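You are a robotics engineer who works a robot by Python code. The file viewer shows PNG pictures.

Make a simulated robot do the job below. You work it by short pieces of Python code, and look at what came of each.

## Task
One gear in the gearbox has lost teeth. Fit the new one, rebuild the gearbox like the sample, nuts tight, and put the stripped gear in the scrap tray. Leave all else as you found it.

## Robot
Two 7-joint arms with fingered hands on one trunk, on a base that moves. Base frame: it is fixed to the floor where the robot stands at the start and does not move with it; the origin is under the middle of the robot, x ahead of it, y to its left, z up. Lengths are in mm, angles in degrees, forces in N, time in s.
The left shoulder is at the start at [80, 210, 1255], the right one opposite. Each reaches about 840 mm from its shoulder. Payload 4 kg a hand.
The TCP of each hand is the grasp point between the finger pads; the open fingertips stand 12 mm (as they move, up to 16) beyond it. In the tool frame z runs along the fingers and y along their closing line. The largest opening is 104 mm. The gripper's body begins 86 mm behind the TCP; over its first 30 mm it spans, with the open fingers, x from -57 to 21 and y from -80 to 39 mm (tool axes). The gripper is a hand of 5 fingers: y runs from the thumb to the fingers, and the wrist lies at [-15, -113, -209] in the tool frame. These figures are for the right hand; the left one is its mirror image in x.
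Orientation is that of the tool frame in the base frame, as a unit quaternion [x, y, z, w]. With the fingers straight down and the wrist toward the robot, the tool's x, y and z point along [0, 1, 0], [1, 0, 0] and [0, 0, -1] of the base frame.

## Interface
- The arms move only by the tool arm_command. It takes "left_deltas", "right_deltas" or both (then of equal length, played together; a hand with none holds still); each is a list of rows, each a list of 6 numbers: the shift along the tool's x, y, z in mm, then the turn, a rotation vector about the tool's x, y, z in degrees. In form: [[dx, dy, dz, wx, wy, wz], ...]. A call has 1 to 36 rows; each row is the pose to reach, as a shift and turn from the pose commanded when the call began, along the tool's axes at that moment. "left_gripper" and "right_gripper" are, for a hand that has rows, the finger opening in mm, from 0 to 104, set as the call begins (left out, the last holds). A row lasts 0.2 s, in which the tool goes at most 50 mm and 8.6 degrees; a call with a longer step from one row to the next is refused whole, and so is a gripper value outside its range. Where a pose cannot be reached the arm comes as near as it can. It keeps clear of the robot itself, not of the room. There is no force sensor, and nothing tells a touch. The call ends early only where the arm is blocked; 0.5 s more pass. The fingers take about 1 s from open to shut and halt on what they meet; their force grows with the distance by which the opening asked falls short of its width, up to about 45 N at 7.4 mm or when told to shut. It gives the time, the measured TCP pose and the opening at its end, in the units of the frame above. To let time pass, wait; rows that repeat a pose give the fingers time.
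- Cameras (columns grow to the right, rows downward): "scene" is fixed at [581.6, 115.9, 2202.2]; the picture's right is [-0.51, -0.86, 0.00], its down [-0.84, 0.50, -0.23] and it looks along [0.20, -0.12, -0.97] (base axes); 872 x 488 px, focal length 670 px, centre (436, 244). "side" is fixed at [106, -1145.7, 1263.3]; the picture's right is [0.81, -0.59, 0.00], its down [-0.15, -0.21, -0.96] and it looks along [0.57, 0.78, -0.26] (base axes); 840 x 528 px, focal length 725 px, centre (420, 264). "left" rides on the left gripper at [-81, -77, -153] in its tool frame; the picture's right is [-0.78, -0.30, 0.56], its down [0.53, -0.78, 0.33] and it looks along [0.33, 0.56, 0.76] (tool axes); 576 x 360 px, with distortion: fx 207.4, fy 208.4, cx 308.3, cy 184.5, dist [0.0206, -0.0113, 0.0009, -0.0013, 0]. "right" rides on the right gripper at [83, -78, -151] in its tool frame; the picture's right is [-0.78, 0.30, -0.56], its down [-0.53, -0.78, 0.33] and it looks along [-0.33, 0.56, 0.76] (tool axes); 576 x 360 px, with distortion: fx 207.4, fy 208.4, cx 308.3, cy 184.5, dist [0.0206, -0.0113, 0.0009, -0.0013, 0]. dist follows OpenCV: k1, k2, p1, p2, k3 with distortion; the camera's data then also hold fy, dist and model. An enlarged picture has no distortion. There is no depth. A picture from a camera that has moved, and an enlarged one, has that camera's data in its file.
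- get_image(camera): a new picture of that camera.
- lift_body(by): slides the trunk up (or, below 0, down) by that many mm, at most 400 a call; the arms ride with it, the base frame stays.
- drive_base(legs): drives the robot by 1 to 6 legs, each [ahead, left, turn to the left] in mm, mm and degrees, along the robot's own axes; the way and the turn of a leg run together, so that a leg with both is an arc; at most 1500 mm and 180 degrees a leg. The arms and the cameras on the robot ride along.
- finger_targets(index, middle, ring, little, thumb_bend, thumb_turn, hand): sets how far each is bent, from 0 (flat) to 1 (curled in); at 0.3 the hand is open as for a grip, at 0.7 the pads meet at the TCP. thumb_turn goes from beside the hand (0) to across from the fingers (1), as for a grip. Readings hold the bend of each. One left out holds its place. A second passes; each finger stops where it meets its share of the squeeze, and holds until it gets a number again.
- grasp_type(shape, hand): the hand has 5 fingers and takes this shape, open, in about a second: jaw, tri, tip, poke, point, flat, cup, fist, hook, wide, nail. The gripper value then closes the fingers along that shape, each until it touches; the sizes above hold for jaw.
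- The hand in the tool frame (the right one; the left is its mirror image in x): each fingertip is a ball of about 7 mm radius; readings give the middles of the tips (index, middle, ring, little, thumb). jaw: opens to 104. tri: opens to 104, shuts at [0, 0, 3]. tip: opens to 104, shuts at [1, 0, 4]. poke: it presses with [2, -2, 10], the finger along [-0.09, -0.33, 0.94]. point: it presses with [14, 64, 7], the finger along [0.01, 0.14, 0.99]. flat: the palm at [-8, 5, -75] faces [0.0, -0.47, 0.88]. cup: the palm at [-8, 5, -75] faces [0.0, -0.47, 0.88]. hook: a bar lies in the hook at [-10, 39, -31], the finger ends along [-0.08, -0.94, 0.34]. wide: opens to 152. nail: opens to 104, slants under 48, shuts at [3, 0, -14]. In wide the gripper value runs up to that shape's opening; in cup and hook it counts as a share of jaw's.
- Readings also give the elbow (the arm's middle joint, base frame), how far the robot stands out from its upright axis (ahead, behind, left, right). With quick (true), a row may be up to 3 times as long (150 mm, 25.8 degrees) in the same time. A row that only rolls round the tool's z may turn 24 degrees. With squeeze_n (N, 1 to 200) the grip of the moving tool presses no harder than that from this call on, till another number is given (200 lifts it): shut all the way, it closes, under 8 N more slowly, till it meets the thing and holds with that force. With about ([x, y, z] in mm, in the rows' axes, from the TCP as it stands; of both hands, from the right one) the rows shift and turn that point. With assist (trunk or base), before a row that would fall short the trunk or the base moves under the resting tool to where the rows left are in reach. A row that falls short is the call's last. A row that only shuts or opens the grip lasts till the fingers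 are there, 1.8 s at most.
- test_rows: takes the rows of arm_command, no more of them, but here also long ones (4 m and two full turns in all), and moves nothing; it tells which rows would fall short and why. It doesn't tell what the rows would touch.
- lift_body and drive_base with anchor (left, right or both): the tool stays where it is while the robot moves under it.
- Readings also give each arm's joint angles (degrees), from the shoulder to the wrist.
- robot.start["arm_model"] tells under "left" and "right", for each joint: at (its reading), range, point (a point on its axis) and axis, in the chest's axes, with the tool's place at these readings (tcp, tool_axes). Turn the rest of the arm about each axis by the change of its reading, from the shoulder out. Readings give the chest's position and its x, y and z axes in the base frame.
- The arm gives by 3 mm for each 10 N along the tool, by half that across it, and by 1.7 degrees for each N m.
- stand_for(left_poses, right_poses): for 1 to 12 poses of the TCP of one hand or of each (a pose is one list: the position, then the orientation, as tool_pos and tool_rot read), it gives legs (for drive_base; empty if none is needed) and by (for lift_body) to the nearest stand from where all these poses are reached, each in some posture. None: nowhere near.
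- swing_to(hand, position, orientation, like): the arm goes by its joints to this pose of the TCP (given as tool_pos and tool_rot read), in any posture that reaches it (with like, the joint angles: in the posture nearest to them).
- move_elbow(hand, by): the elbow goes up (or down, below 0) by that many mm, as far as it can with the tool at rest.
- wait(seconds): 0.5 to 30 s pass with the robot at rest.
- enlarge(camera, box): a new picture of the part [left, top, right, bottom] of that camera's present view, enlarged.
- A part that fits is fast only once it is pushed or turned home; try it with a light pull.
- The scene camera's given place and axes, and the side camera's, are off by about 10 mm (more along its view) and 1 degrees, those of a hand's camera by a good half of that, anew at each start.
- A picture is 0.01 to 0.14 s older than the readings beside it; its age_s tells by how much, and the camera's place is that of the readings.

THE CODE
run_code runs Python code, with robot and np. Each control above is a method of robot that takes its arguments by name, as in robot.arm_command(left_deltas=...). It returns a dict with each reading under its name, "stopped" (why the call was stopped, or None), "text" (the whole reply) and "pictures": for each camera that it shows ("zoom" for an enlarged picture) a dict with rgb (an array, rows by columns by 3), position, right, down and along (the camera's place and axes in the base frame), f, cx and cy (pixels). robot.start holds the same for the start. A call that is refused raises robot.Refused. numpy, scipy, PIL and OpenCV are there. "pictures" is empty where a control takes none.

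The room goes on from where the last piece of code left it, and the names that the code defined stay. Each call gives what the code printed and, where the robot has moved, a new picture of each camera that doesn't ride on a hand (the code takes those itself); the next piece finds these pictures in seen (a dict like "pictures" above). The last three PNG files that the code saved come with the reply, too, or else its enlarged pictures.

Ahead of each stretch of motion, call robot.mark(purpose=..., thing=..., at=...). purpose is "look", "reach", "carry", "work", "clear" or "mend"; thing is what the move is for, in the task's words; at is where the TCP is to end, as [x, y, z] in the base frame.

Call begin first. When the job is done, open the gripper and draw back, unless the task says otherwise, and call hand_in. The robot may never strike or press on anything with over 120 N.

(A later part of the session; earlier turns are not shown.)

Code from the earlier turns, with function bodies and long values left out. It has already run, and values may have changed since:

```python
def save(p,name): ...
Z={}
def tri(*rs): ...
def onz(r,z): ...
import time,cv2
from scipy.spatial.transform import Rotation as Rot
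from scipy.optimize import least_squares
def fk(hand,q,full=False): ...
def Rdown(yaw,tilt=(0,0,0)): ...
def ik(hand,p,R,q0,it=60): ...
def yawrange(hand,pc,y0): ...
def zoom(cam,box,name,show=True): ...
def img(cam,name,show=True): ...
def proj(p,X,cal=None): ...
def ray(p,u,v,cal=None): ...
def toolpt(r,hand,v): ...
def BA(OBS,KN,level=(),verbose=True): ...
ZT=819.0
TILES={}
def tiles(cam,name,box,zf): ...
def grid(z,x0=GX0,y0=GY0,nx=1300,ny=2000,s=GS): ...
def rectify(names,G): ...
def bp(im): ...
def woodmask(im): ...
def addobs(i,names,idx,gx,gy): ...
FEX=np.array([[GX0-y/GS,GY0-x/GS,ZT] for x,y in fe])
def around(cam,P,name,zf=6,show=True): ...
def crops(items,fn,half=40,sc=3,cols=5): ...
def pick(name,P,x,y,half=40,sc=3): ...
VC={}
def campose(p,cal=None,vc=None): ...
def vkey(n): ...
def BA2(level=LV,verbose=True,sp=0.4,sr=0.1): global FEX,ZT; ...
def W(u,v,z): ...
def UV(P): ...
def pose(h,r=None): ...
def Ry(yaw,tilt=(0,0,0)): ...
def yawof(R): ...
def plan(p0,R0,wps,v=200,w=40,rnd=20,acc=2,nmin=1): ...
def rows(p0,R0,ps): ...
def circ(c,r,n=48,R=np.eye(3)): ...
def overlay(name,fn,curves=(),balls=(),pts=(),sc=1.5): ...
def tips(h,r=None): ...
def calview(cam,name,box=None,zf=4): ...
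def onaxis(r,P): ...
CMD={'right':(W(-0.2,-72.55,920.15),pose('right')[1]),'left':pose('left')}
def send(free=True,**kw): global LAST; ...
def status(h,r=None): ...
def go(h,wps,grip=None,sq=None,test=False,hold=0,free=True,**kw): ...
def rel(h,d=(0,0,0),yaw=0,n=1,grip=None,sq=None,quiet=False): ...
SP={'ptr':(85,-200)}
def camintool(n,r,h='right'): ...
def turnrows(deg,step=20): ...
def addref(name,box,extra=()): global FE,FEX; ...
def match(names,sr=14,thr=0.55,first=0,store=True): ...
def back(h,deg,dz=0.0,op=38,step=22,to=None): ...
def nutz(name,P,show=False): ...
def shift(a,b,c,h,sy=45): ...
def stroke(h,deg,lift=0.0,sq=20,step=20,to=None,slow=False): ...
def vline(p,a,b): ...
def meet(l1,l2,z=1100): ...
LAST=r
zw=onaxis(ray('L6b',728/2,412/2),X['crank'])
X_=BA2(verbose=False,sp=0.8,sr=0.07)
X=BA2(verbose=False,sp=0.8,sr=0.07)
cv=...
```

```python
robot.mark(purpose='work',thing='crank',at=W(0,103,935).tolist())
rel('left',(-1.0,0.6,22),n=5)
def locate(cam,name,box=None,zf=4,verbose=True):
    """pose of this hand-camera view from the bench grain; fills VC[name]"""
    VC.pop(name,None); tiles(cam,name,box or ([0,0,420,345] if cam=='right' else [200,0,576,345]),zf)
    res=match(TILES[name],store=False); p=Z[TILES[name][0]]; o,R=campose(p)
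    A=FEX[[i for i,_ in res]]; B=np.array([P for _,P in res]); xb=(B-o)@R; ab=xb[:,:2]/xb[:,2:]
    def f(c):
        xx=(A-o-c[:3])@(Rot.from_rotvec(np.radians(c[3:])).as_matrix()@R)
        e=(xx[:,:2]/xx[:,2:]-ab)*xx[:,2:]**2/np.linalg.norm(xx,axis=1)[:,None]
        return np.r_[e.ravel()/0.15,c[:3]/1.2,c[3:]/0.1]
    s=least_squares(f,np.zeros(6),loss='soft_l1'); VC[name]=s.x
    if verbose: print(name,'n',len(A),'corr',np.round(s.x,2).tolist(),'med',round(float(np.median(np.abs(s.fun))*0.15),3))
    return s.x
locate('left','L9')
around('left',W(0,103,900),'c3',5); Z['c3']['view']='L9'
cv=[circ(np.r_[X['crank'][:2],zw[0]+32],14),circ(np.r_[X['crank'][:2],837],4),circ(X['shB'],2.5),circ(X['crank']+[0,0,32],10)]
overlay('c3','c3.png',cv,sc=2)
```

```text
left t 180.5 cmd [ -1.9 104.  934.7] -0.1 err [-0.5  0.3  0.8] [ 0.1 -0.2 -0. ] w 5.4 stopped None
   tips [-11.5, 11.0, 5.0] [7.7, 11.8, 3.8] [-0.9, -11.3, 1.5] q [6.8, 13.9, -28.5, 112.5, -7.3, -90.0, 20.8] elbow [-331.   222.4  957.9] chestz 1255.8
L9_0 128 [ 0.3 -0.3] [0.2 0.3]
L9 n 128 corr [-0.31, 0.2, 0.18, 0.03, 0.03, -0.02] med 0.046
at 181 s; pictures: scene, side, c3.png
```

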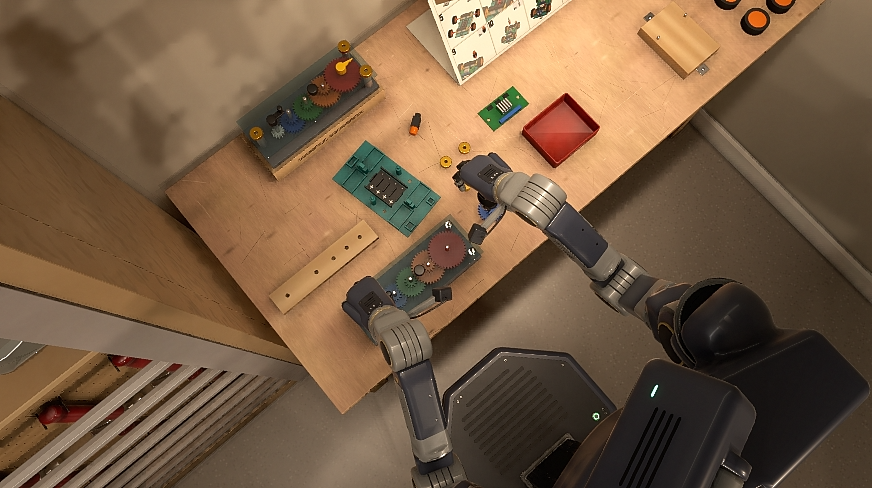

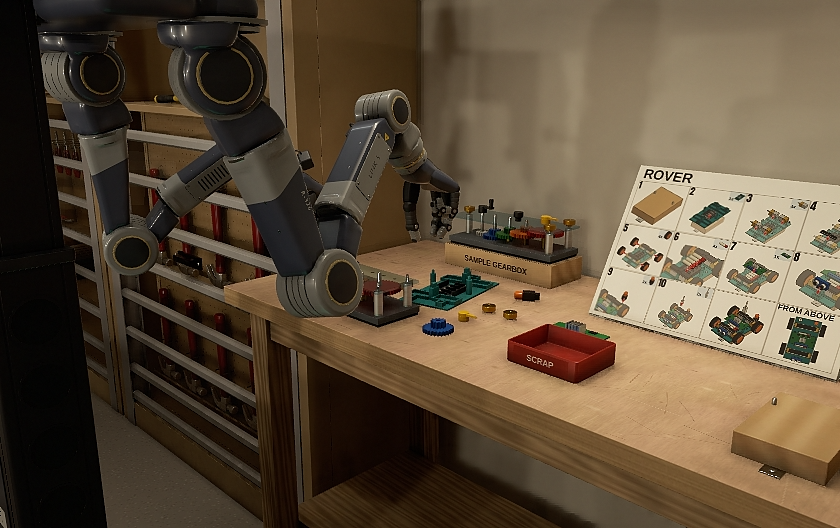

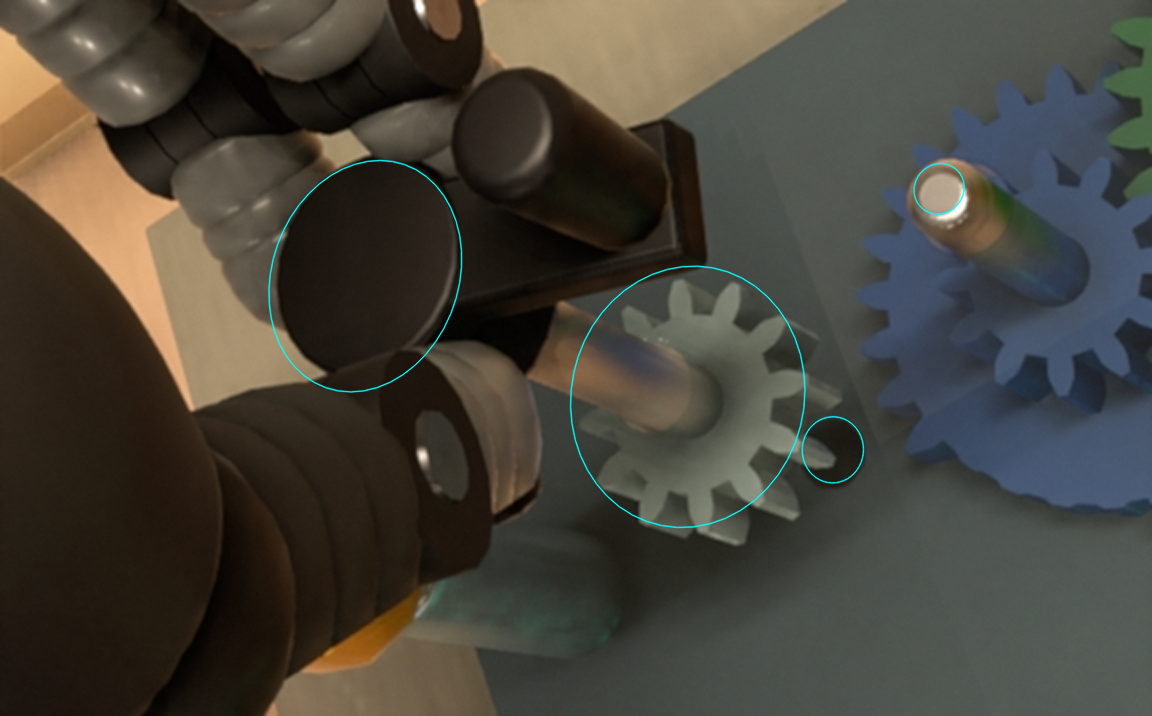

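```python
robot.mark(purpose='work',thing='crank',at=W(0,103,950).tolist())
rel('left',(-0.2,0,14),n=7)
locate('left','L10')
around('left',W(0,103,900),'c3',4); Z['c3']['view']='L10'
cv=[circ(np.r_[X['crank'][:2],zw[0]],14),circ(np.r_[X['crank'][:2],901],2.5),circ(X['shB'],2.5),circ(X['crank']+[0,0,46],10)]
overlay('c3','c3.png',cv,sc=2)
```

```text
left t 182.4 cmd [ -2.1 104.  948.7] -0.1 err [-1.1 -0.6  1.4] [-0.1  0.  -0.1] w 8.0 stopped None
   tips [-6.7, 10.3, 4.0] [9.2, 11.2, 3.1] [1.8, -14.0, 3.1] q [6.3, 16.3, -28.1, 113.4, -6.1, -93.4, 20.9] elbow [-317.7  224.2  960.7] chestz 1254.7
L10_0 135 [1.3 0.7] [0.5 0.5]
L10 n 135 corr [-0.01, -0.05, -0.49, 0.04, -0.11, 0.14] med 0.052
at 182 s; pictures: scene, side, c3.png
```

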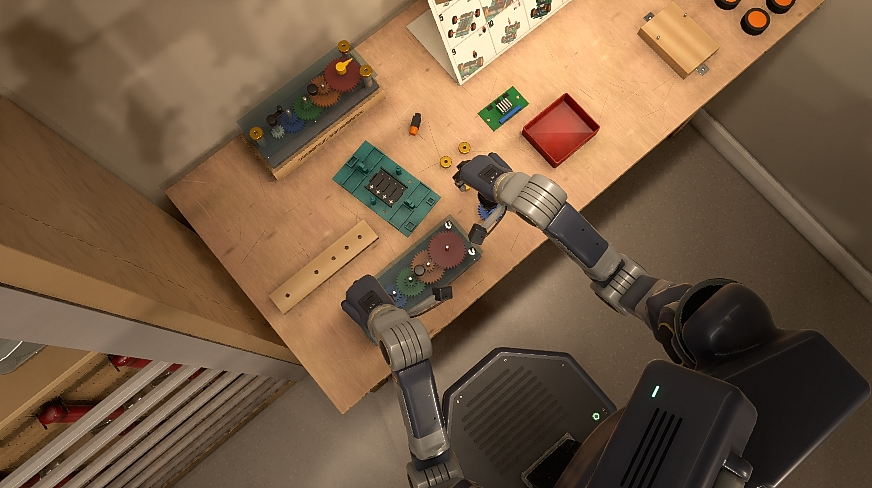

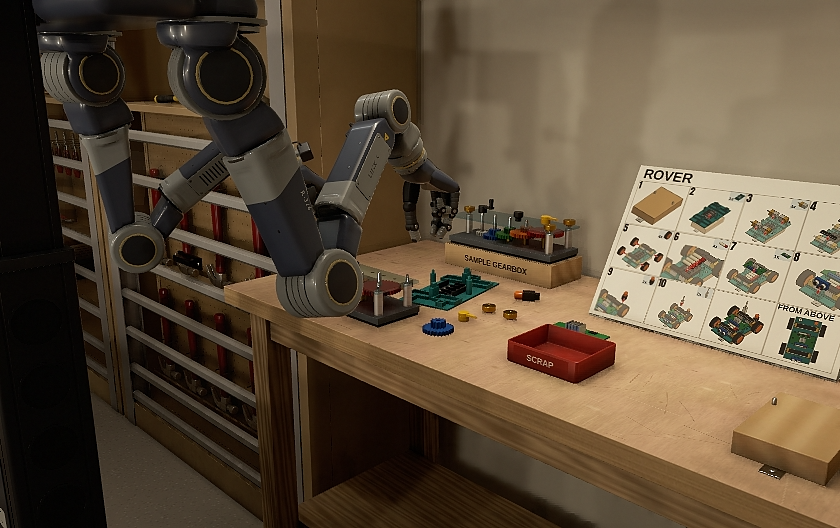

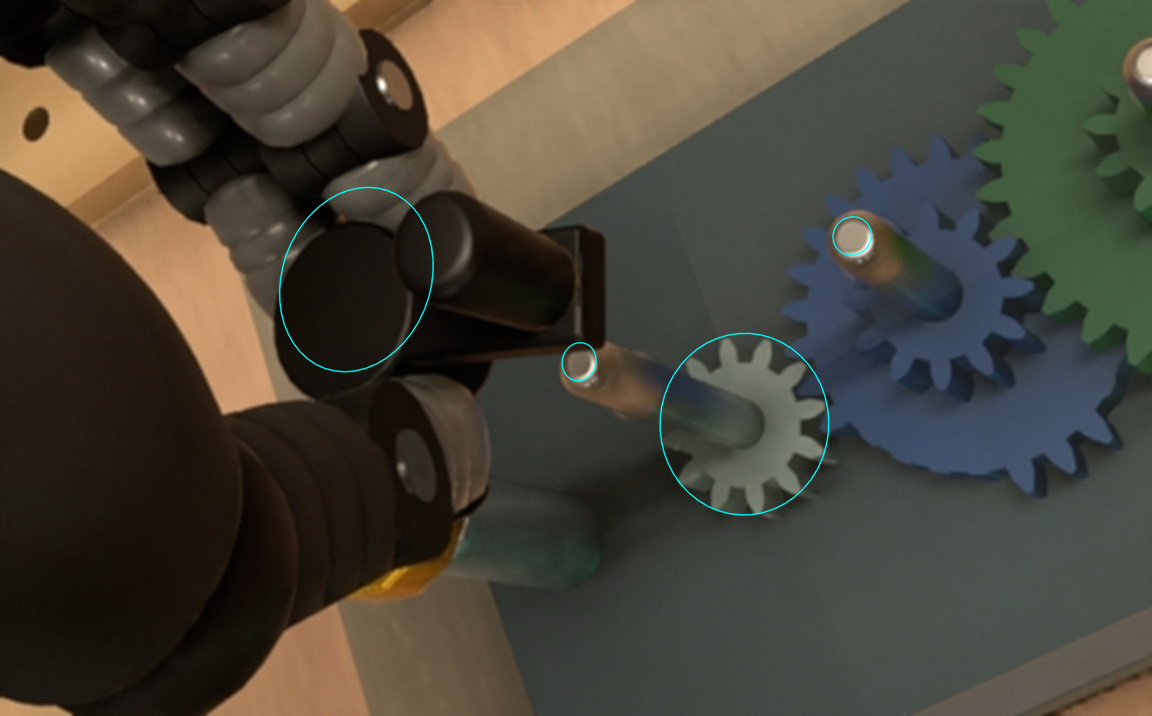

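```python
SP['crank']=(-15,230); SP['nutA']=(68,222)
robot.mark(purpose='carry',thing='crank',at=W(-15,230,834).tolist())
go('left',[(W(-10,200,940),Ry(0)),(W(-15,230,880),Ry(0),150),(W(-15,230,833.5),Ry(0),70)],rnd=30)
locate('left','L11')
around('left',W(-15,230,830),'c3',4); Z['c3']['view']='L11'
overlay('c3','c3.png',[circ(W(-15,230,ZT),10),circ(W(-15,230,ZT+16),10)],tips('left'),sc=1.5)
```

```text
left t 184.7 cmd [-15.2 229.4 833.7] 0.2 err [-0.7 -2.3  0.9] [0.1 0.1 0.4] w 6.7 stopped None
   tips [-9.9, 8.7, 4.2] [8.9, 9.9, 2.7] [0.6, -13.0, 2.5] q [23.6, -2.2, -15.1, 105.5, 4.7, -66.9, -8.6] elbow [-417.5  202.2  956.2] chestz 1254.7
L11_0 108 [-1.3  1.8] [0.3 0.6]
L11 n 108 corr [-0.22, -1.33, 0.52, -0.1, -0.06, -0.02] med 0.037
at 185 s; pictures: scene, side, c3.png
```

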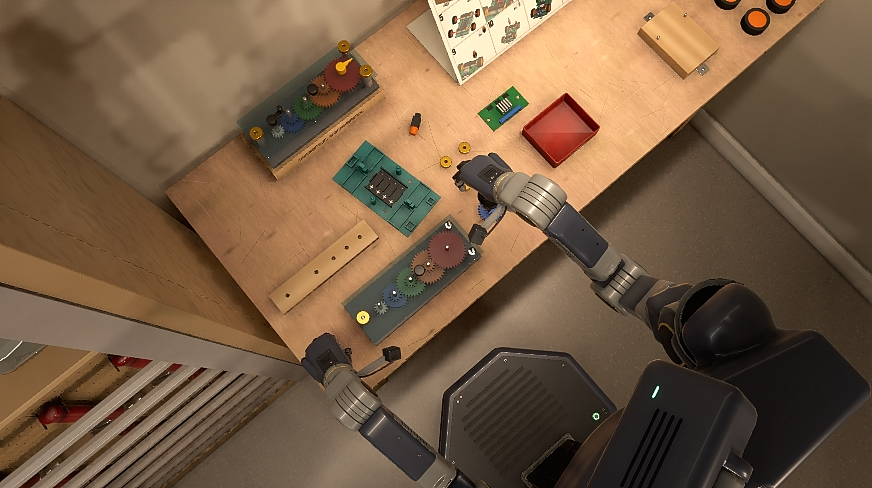

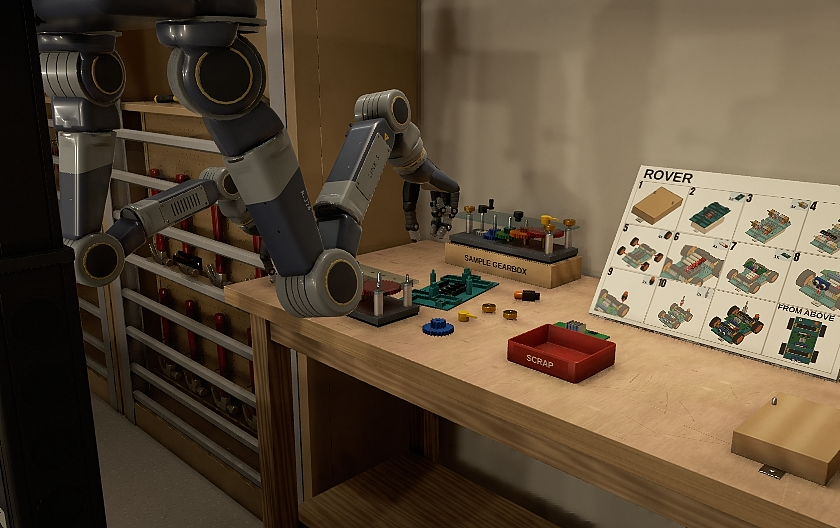

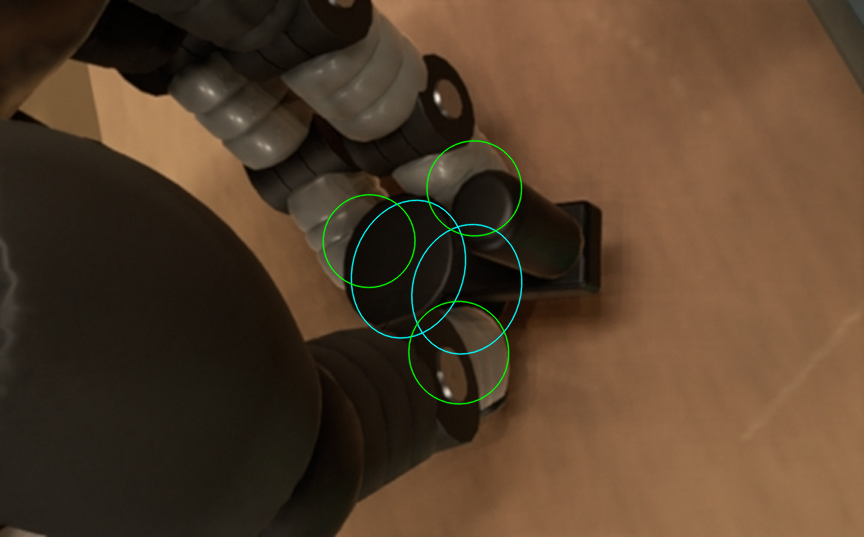

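```python
rel('left',(0,0,-2.5),n=2,quiet=True)
robot.mark(purpose='clear',thing='crank',at=W(-15,230,885).tolist())
rel('left',grip=40,quiet=True)
around('left',W(-15,230,830),'c3',4)
wp=[(W(-15,230,890),Ry(0),120),(W(-5,175,945),Ry(-70)),(W(-0.5,143,922),Ry(-113)),(W(-0.5,143,899),Ry(-115),60)]
p0,R0=CMD['left']; rw=rows(p0,R0,plan(p0,R0,wp,w=38)); 
ext=rows(p0,R0,[(wp[-1][0],Ry(y)) for y in range(-95,86,20)])
print(len(rw),robot.test_rows(left_deltas=rw+ext)['text'])
```

```text
21 every row is in reach
left fingertips at the last pose, as now bent (base frame): [[782.0, 168.0, 896.0], [765.0, 167.0, 896.0], [750.0, 132.0, 958.0], [739.0, 130.0, 962.0], [776.0, 111.0, 897.0]]
at 187 s; pictures: scene, side, c3.png
```

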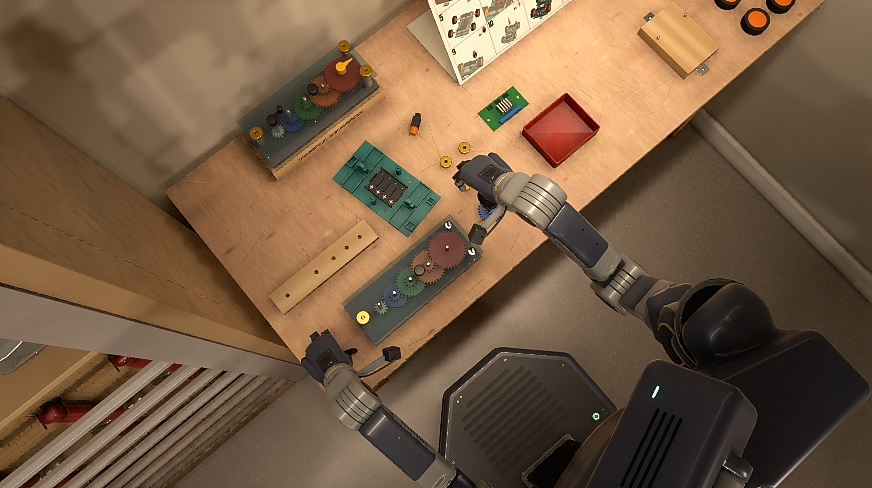

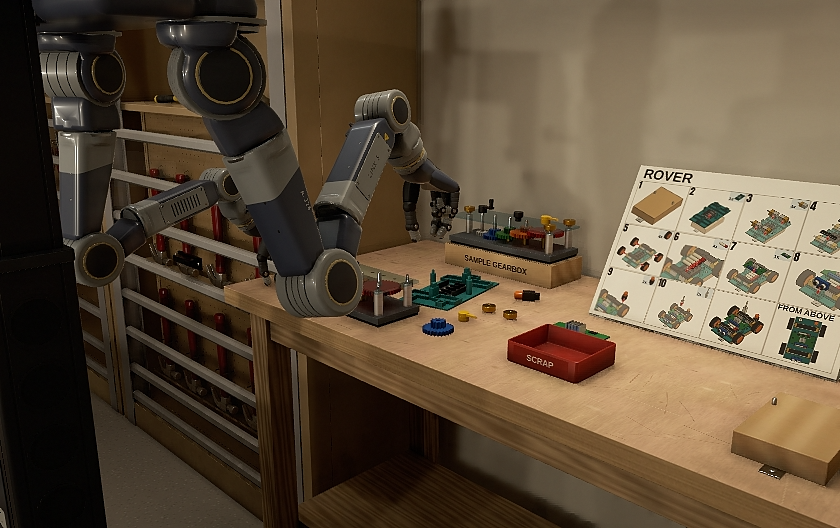

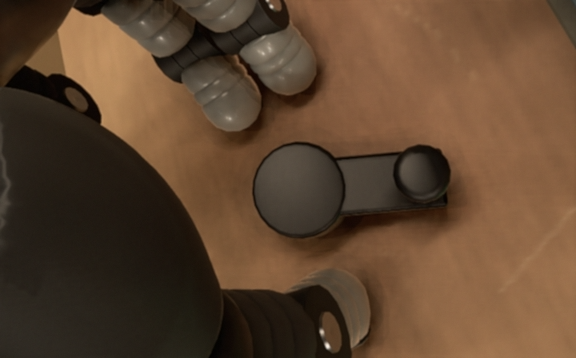

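```python
wp=[(W(-15,230,895),Ry(0),120),(W(-5,160,945),Ry(-60)),(W(-0.5,143,925),Ry(-133)),(W(-0.5,143,899),Ry(-135),60)]
p0,R0=CMD['left']; rw=rows(p0,R0,plan(p0,R0,wp,w=39)); 
ext=rows(p0,R0,[(wp[-1][0],Ry(y)) for y in np.linspace(-115,60,9)])
t=robot.test_rows(left_deltas=rw+ext)['text']; print(len(rw),t)
if t.startswith('every'):
    robot.mark(purpose='reach',thing='nut',at=wp[-1][0].tolist())
    go('left',wp[:3],w=39)
    locate('left','L12')
    around('left',X['nutA'],'c3',4); Z['c3']['view']='L12'
    overlay('c3','c3.png',[circ(X['nutA'],13),circ(np.r_[X['crank'][:2],901],2.5)],tips('left'),sc=1.5)
```

```text
23 every row is in reach
left fingertips at the last pose, as now bent (base frame): [[793.0, 162.0, 896.0], [777.0, 168.0, 896.0], [749.0, 143.0, 958.0], [738.0, 146.0, 962.0], [763.0, 114.0, 897.0]]
left t 191.4 cmd [ -0.8 143.1 925.4] -133.1 err [-1.1  0.5  1.7] [ 0.   0.1 -0.1] w 41.9 stopped None
   tips [-9.0, 26.8, 4.2] [8.7, 27.7, 3.5] [1.2, -28.5, 3.4] q [27.2, 52.9, -52.3, 65.4, 76.7, -112.6, -101.9] elbow [-184.6  329.2 1062.9] chestz 1255.5
L12_0 4 [-1.2  1.3] [0.2 0.6]
L12 n 4 corr [1.22, -0.95, 0.72, -0.03, -0.04, -0.07] med 0.116
at 191 s; pictures: scene, side, c3.png
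```

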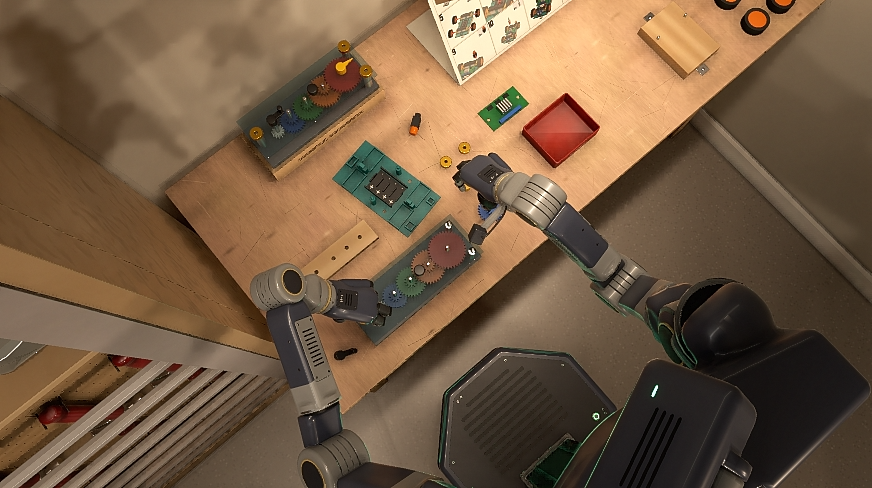

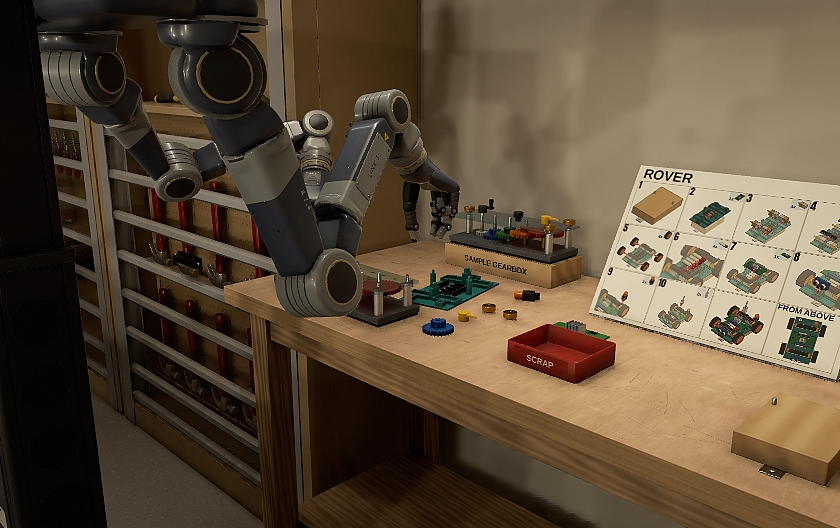

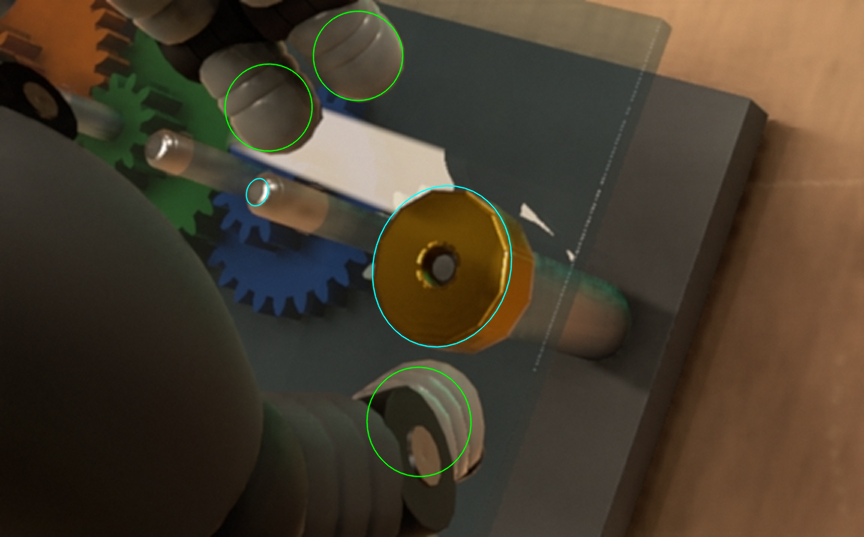

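```python
def back2(h,deg,to,up=12,op=36,step=22):
    p,R=CMD[h]; d=R.T@(to-p); tr=turnrows(deg,step); top=d+np.array([0,0,-up])
    rw=[[0]*6,list(top*0.8)+[0,0,0],list(top)+[0,0,tr[0][5]*0.5]]+[list(top)+[0,0,r[5]] for r in tr[1:-1]]
    e=tr[-1][5]; rw[-1][5]=e-np.sign(e)*7 if abs(e-np.sign(e)*7-rw[-2][5])<=24 else rw[-1][5]
    if abs(e-rw[-1][5])>8: rw.append(list(top)+[0,0,e-np.sign(e)*4])
    if abs(rw[3][5]-rw[2][5])>24: rw.insert(3,list(top)+[0,0,(rw[3][5]+rw[2][5])/2])
    rw+=[list(d+np.array([0,0,-up*0.55]))+[0,0,e],list(d)+[0,0,e]]
    return send(free=False,**{h+'_deltas':[[float(x) for x in r] for r in rw],h+'_gripper':op})
cA=(-0.4,143.0)
go('left',[(W(*cA,898.6),Ry(-135))],v=60,grip=36)
BOXN=[255,185,399,275]
zoom('left',BOXN,'k0')
robot.mark(purpose='work',thing='nut',at=W(*cA,903).tolist())
stroke('left',195,to=W(*cA,899.0),sq=30,slow=True); status('left'); zoom('left',BOXN,'k1')
back2('left',-195,W(*cA,899.2)); status('left'); zoom('left',BOXN,'k2')
```

```text
left t 192.7 cmd [ -0.5 143.  898.7] -135.0 err [-0.4  0.   0.5] [0.  0.  0.1] w 35.6 stopped None
   tips [-8.2, 24.3, 5.0] [8.7, 25.1, 3.4] [0.9, -25.2, 2.6] q [29.1, 54.6, -61.4, 62.3, 81.3, -106.9, -105.8] elbow [-185.4  338.2 1075.4] chestz 1254.3
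left t 197.0 cmd [ -0.4 143.  899. ] 60.0 err [ 2.8 -5.1  0.7] [-0.3 -0.6 -0.6] w 9.3 stopped None
   tips [-8.5, 3.7, 2.2] [7.7, 16.2, 3.8] [-1.0, -10.9, 0.8] q [11.4, 27.4, -50.6, 95.0, -17.8, -114.8, 88.0] elbow [-264.4  247.5  983.6] chestz 1253.7
left t 201.3 cmd [ -0.4 143.  899.2] -135.0 err [-0.4  0.3  0.1] [-0.1  0.1 -0.1] w 37.2 stopped None
   tips [-7.7, 24.6, 4.4] [8.8, 25.0, 3.7] [-0.2, -25.6, 2.8] q [28.8, 54.2, -60.3, 62.3, 80.5, -107.4, -106.1] elbow [-185.   337.6 1074. ] chestz 1254.6
at 201 s; pictures: scene, side, k0.png, k1.png, k2.png
```

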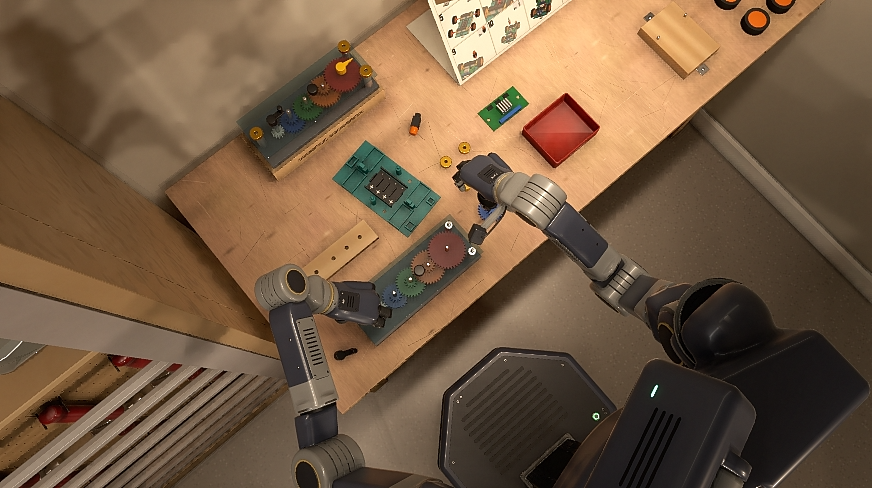

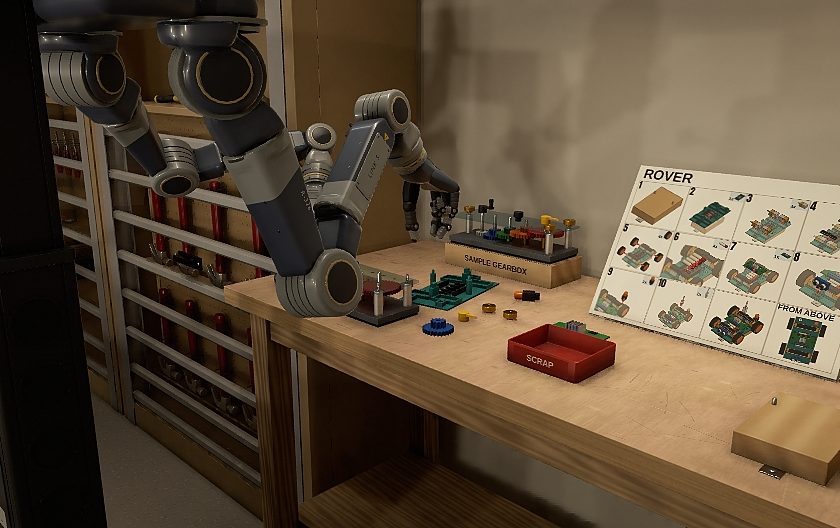

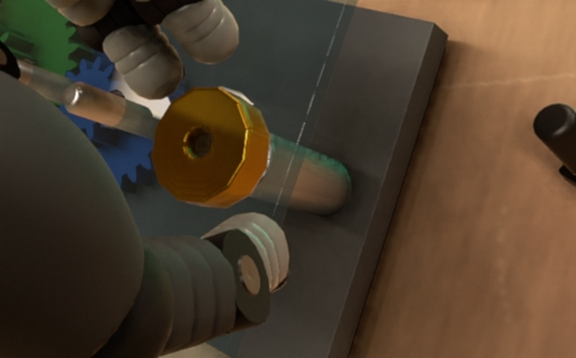

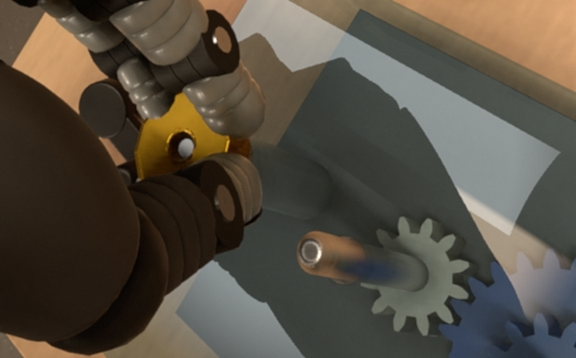

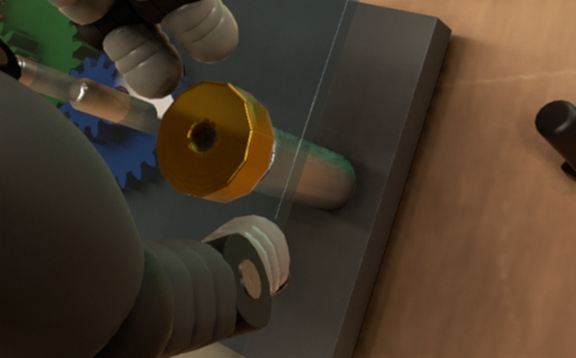

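```python
def tochest(P,R,dz=0):
    C=np.array(LAST['chest axes']).T; return C.T@(P-np.array(LAST['chest position'])-[0,0,dz]),C.T@R
def ikswivel(h,P,R,q0,sw,dz=0):
    pc,Rc=tochest(P,R,dz)
    def f(q):
        p,Rr,ps,ax=fk(h,q,True); s,e,w=ps[1],ps[3],ps[5]; n=(w-s)/np.linalg.norm(w-s); dn=np.array([0,0,-1.]); dn-=n*(dn@n); dn/=np.linalg.norm(dn); ee=e-s; ee-=n*(ee@n)
        a=np.degrees(np.arctan2(np.cross(dn,ee)@n,dn@ee))
        return np.r_[p-pc,200*Rot.from_matrix(Rc@Rr.T).as_rotvec(),(a-sw) if sw is not None else 0]
    s=least_squares(f,q0); return s.x,np.linalg.norm(s.fun)
for dz in (0,80,140):
    for sw in (-20,0,20,40):
        q=np.array([7.7,10.2,-28.8,109.2,-8.3,-83.7,20.6]); out={}
        q0,_=ikswivel('left',W(*cA,900),Ry(0),q,sw,dz)
        for ys in ((0,30,60,85),(-45,-75,-105,-135)):
            q=q0
            for y in ys: q,e=ikswivel('left',W(*cA,900),Ry(y),q,sw,dz); out[y]=(int(q[5]),int(q[3])) if e<1 else None
        print(dz,sw,[(y,out[y]) for y in sorted(out)])
```

```text
0 -20 [(-135, (-130, 60)), (-105, (-122, 74)), (-75, (-110, 88)), (-45, (-95, 101)), (0, (-77, 109)), (30, (-82, 105)), (60, (-96, 94)), (85, (-109, 82))]
0 0 [(-135, (-127, 60)), (-105, (-116, 74)), (-75, (-104, 88)), (-45, (-90, 101)), (0, (-80, 110)), (30, (-91, 105)), (60, (-107, 94)), (85, (-119, 82))]
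0 20 [(-135, (-120, 60)), (-105, (-107, 74)), (-75, (-93, 88)), (-45, (-81, 101)), (0, (-81, 110)), (30, (-97, 105)), (60, (-114, 94)), (85, (-125, 82))]
0 40 [(-135, (-111, 60)), (-105, (-96, 74)), (-75, (-81, 88)), (-45, (-70, 101)), (0, (-79, 110)), (30, (-99, 105)), (60, (-117, 94)), (85, (-126, 82))]
80 -20 [(-135, (-117, 50)), (-105, (-110, 64)), (-75, (-98, 79)), (-45, (-81, 92)), (0, (-61, 99)), (30, (-68, 95)), (60, (-85, 84)), (85, (-99, 72))]
80 0 [(-135, (-115, 50)), (-105, (-105, 64)), (-75, (-92, 79)), (-45, (-76, 92)), (0, (-64, 99)), (30, (-77, 95)), (60, (-95, 84)), (85, (-108, 72))]
80 20 [(-135, (-110, 50)), (-105, (-98, 64)), (-75, (-83, 79)), (-45, (-68, 92)), (0, (-65, 99)), (30, (-82, 95)), (60, (-101, 84)), (85, (-113, 72))]
80 40 [(-135, (-102, 50)), (-105, (-88, 64)), (-75, (-72, 79)), (-45, (-58, 92)), (0, (-64, 99)), (30, (-85, 95)), (60, (-104, 84)), (85, (-114, 72))]
140 -20 [(-135, (-106, 38)), (-105, (-100, 54)), (-75, (-89, 69)), (-45, (-71, 82)), (0, (-50, 89)), (30, (-59, 85)), (60, (-77, 74)), (85, (-91, 62))]
140 0 [(-135, (-104, 38)), (-105, (-96, 54)), (-75, (-83, 69)), (-45, (-66, 82)), (0, (-52, 89)), (30, (-67, 85)), (60, (-86, 74)), (85, (-99, 62))]
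140 20 [(-135, (-100, 38)), (-105, (-90, 54)), (-75, (-75, 69)), (-45, (-58, 82)), (0, (-54, 89)), (30, (-72, 85)), (60, (-92, 74)), (85, (-103, 62))]
140 40 [(-135, (-95, 38)), (-105, (-82, 54)), (-75, (-65, 69)), (-45, (-49, 82)), (0, (-54, 89)), (30, (-76, 85)), (60, (-94, 74)), (85, (-104, 62))]
at 201 s; pictures: none, as the robot has not moved
```

```python
robot.mark(purpose='reach',thing='nut',at=W(*cA,899).tolist())
r=robot.lift_body(by=80,anchor='left'); LAST=r
CMD['left']=pose('left'); CMD['right']=pose('right'); status('left'); status('right')
zoom('left',BOXN,'k3'); around('side',W(*cA,895),'a0',9)
overlay('a0','a.png',[circ(X['nutA'],13),circ(X['nutA']-[0,0,62],8),circ(X['shB'],2.5)],tips('left'),sc=1)
```

```text
left t 203.2 cmd [ -2.  142.5 899.3] -135.0 err 0 0 w 36.9 stopped None
   tips [-9.0, 24.7, 4.7] [8.8, 25.0, 3.7] [-0.2, -25.6, 2.8] q [26.4, 49.8, -63.4, 51.8, 76.8, -98.9, -115.7] elbow [-190.8  323.2 1134.8] chestz 1333.8
right t 203.2 cmd [  29.  -165.7 1065.5] -0.1 err 0 0 w 38.6 stopped None
   tips [8.4, 26.1, 4.3] [-9.8, 25.6, 3.5] [0.1, -27.3, 3.0] q [20.6, 26.4, -32.3, 111.4, 5.7, -97.3, 16.0] elbow [-276.7 -264.4 1059.1] chestz 1333.8
at 203 s; pictures: scene, side, k3.png, a0.png, a.png
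```

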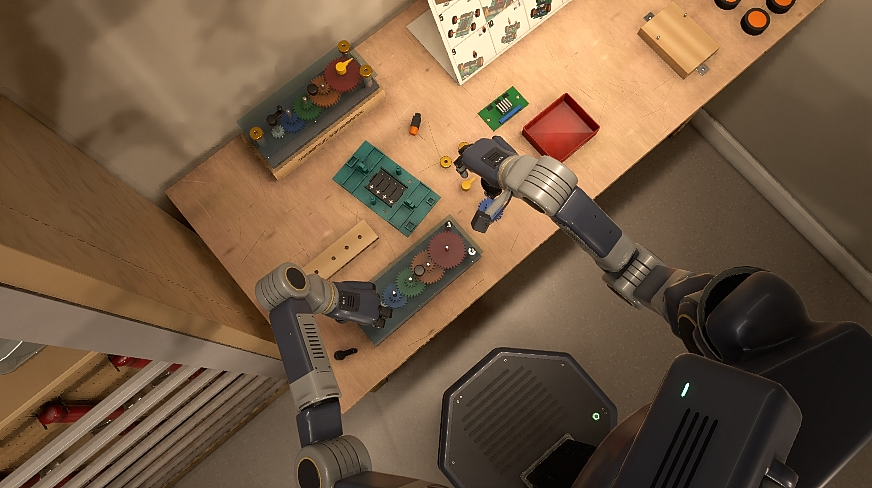

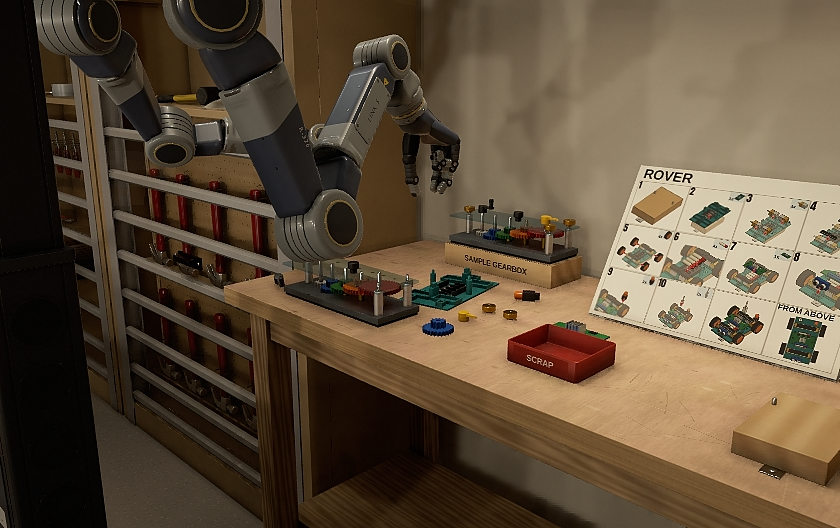

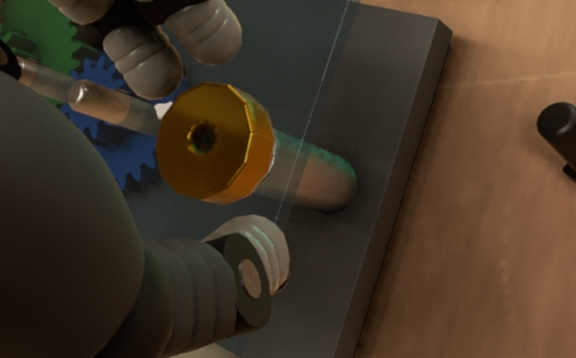

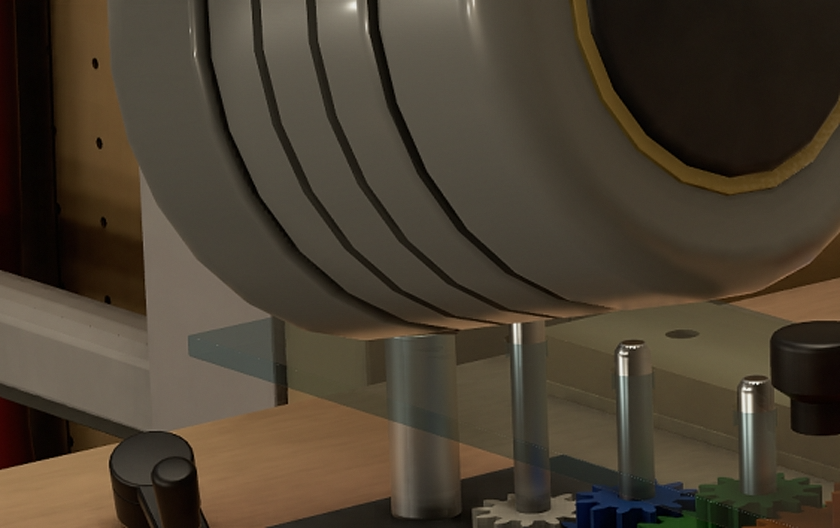

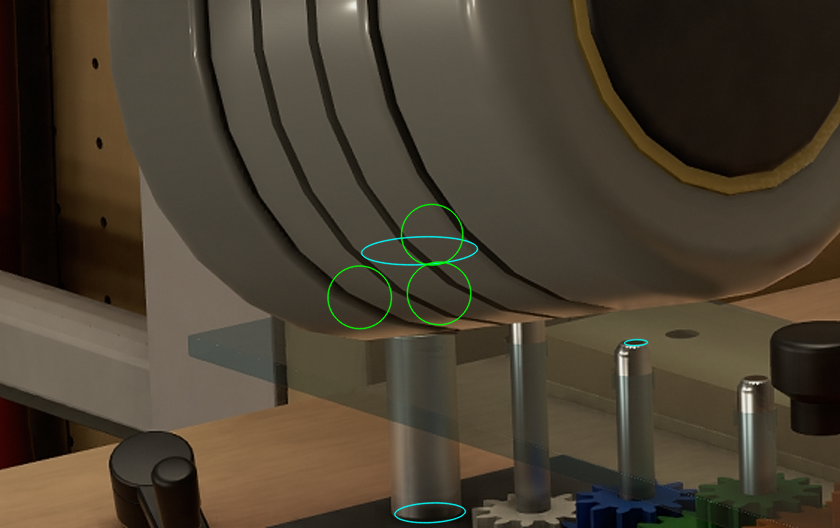

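```python
GB={'A':(0,143,897.3),'I':(0,103,901),'B':(0,65,892),'G':(0,23,892),'O':(0,-23,892),'R':(0,-73,901),'SB':(-36,-109,897.3),'SC':(36,-109,897.3)}
BOX=np.array([-0.3,-0.1,0.0])
def WB(k,z=None):
    u,v,z0=GB[k] if isinstance(k,str) else k; a=np.radians(BOX[2])
    return W(BOX[0]+u*np.cos(a)-v*np.sin(a),BOX[1]+u*np.sin(a)+v*np.cos(a),z0 if z is None else z)
def findbox(keys,fn='cr.png'):
    global BOX
    M={}; it=[]
    for k in keys:
        p=around('scene',WB(k),'fb'+k,8,False); u,v=proj(p,WB(k)); g=p['rgb'].astype(float).min(2)
        y0,x0=int(v)-22,int(u)-22; w=g[y0:y0+45,x0:x0+45]; m=(w>225).astype(np.uint8); n,lab,stt,cen=cv2.connectedComponentsWithStats(m)
        if n<2: print(k,'not seen'); continue
        j=1+np.argmax(stt[1:,4]); c=cen[j]+[x0+0.5,y0+0.5]; P=UV(onz(ray(p,*c),GB[k][2])); print(k,P,stt[j,4]); it.append(('fb'+k,c,k))
        if stt[j,4]>60: M[k]=P[:2]
    def f(x):
        a=np.radians(x[2]); return np.concatenate([x[:2]+[GB[k][0]*np.cos(a)-GB[k][1]*np.sin(a),GB[k][0]*np.sin(a)+GB[k][1]*np.cos(a)]-M[k] for k in M])
    s=least_squares(f,BOX,loss='soft_l1',f_scale=0.2); BOX=s.x; print('BOX',np.round(BOX,2).tolist(),'res',np.round(s.fun,2).tolist())
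    crops(it,fn,half=30,sc=3,cols=max(1,len(it)))
findbox(['B','G','O','R'])
print(UV(WB('A')))
```

```text
B [ -1.2  65.4 892. ] 221
G [ -1.   23.5 892. ] 225
O [ -0.8 -22.4 892. ] 218
R [ -0.5 -72.3 901. ] 153
BOX [-0.87, 0.54, 0.29] res [0.01, 0.17, -0.02, 0.06, 0.03, -0.06, -0.01, -0.17]
[ -1.6 143.5 897.3]
at 203 s; pictures: cr.png
```

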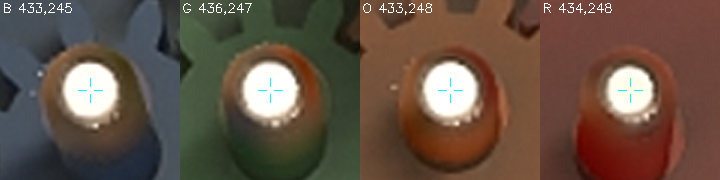

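```python
CMD['left']=(W(-0.9,143.0,899.2),CMD['left'][1])
cA=UV(WB('A'))[:2]
robot.mark(purpose='work',thing='nut',at=W(*cA,903).tolist())
go('left',[(W(*cA,898.3),Ry(-135))],free=False,acc=0)
stroke('left',195,lift=0.8); status('left'); zoom('left',BOXN,'k1')
findbox(['G','O','R'])
```

```text
left t 203.8 cmd [ -1.6 143.5 898.3] -135.0 err [-1.3 -0.3  0.8] [-0.2 -0.1  0.2] w 37.2 stopped None
   tips [-7.2, 24.7, 4.9] [8.8, 25.0, 3.7] [-0.2, -25.6, 2.8] q [26.8, 49.6, -63.5, 52.2, 76.7, -98.9, -115.6] elbow [-190.7  322.5 1132.5] chestz 1333.8
left t 207.5 cmd [ -1.6 143.5 899.1] 60.0 err [0.3 0.5 1.2] [ 0.4 -0.3  0.4] w 15.1 stopped None
   tips [-9.8, 13.3, 4.1] [8.2, 14.4, 4.5] [0.0, -17.1, 2.4] q [15.3, 21.7, -55.9, 85.4, -19.8, -102.9, 94.5] elbow [-293.2  248.4 1051.8] chestz 1333.0
G [  0.2  22.4 892. ] 30
O [ -0.8 -22.4 892. ] 214
R [ -0.5 -72.3 901. ] 153
BOX [-0.9, 0.64, 0.32] res [-0.0, 0.07, 0.0, -0.07]
at 207 s; pictures: scene, side, k1.png, cr.png
```

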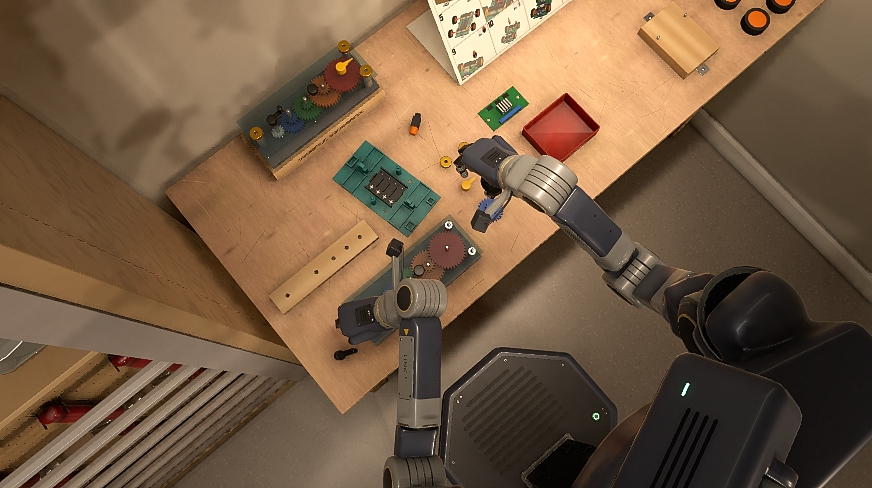

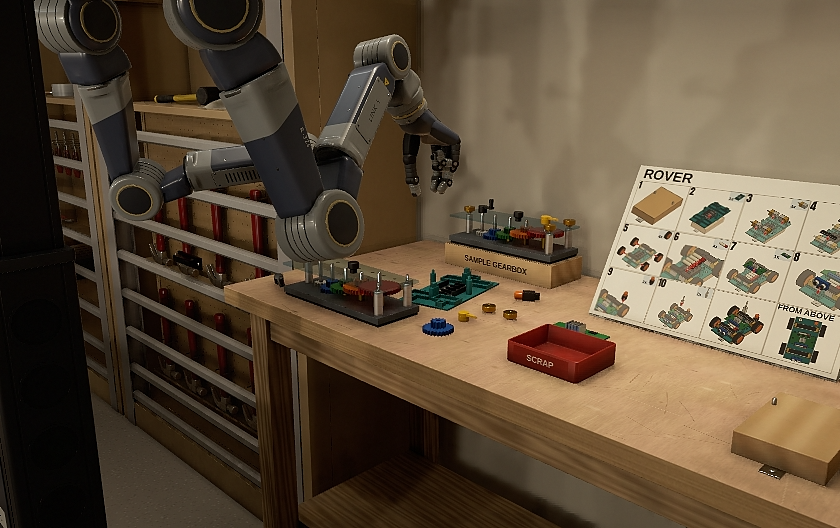

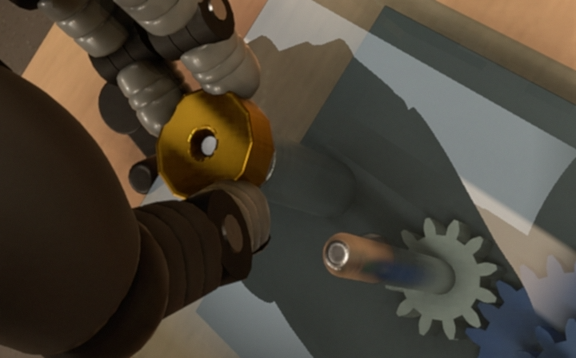

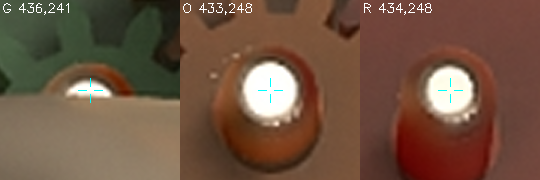

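```python
turns=2*195/360
for k in range(6):
    back2('left',-195,W(*cA,897.6+turns))
    stroke('left',195,lift=1.3); turns+=195/360
    print(round(turns,2),LAST['left_err'],LAST['left_gripper_width'],LAST['left_fingertips'][0],LAST['left_fingertips'][4],LAST['stopped'])
    zoom('left',BOXN,'k%d'%(4+k),k>=4)
    if LAST['stopped'] or LAST['left_gripper_width']<11 or np.abs(LAST['left_err'][0]).max()>3.5: break
findbox(['O','R'],'cr.png')
```

```text
1.62 (array([ 0.4, -0.4,  1.1]), array([ 0.5, -0.4,  0.4])) 16.2 [-8.9, 13.0, 3.9] [1.3, -17.2, 2.1] None
2.17 (array([ 0.6, -1.3, -0.4]), array([ 0.2, -0.5,  0.1])) 15.3 [-10.2, 13.1, 2.7] [0.0, -16.8, 2.8] None
2.71 (array([ 0.3, -0.7,  0. ]), array([-0. , -0.1,  0.4])) 16.2 [-7.8, 15.6, 2.8] [1.4, -17.0, 2.6] None
3.25 (array([ 0.3, -0.4,  0.9]), array([-0.4,  0. ,  0.2])) 19.5 [-8.5, 16.7, 2.7] [1.5, -16.1, 1.7] None
3.79 (array([ 2. , -0.1,  0.9]), array([ 0.1, -0.7,  0.4])) 16.6 [-9.5, 13.0, 4.0] [-0.8, -15.7, 2.7] None
4.33 (array([0.4, 0.1, 0.6]), array([ 0.1, -0.4, -0.1])) 15.9 [-9.1, 12.9, 3.4] [-0.2, -16.1, 2.9] None
O [ -0.8 -22.4 892. ] 216
R [ -0.5 -72.3 901. ] 153
BOX [-0.91, 0.65, 0.33] res [-0.0, 0.06, 0.0, -0.06]
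at 256 s; pictures: scene, side, k8.png, k9.png, cr.png
```

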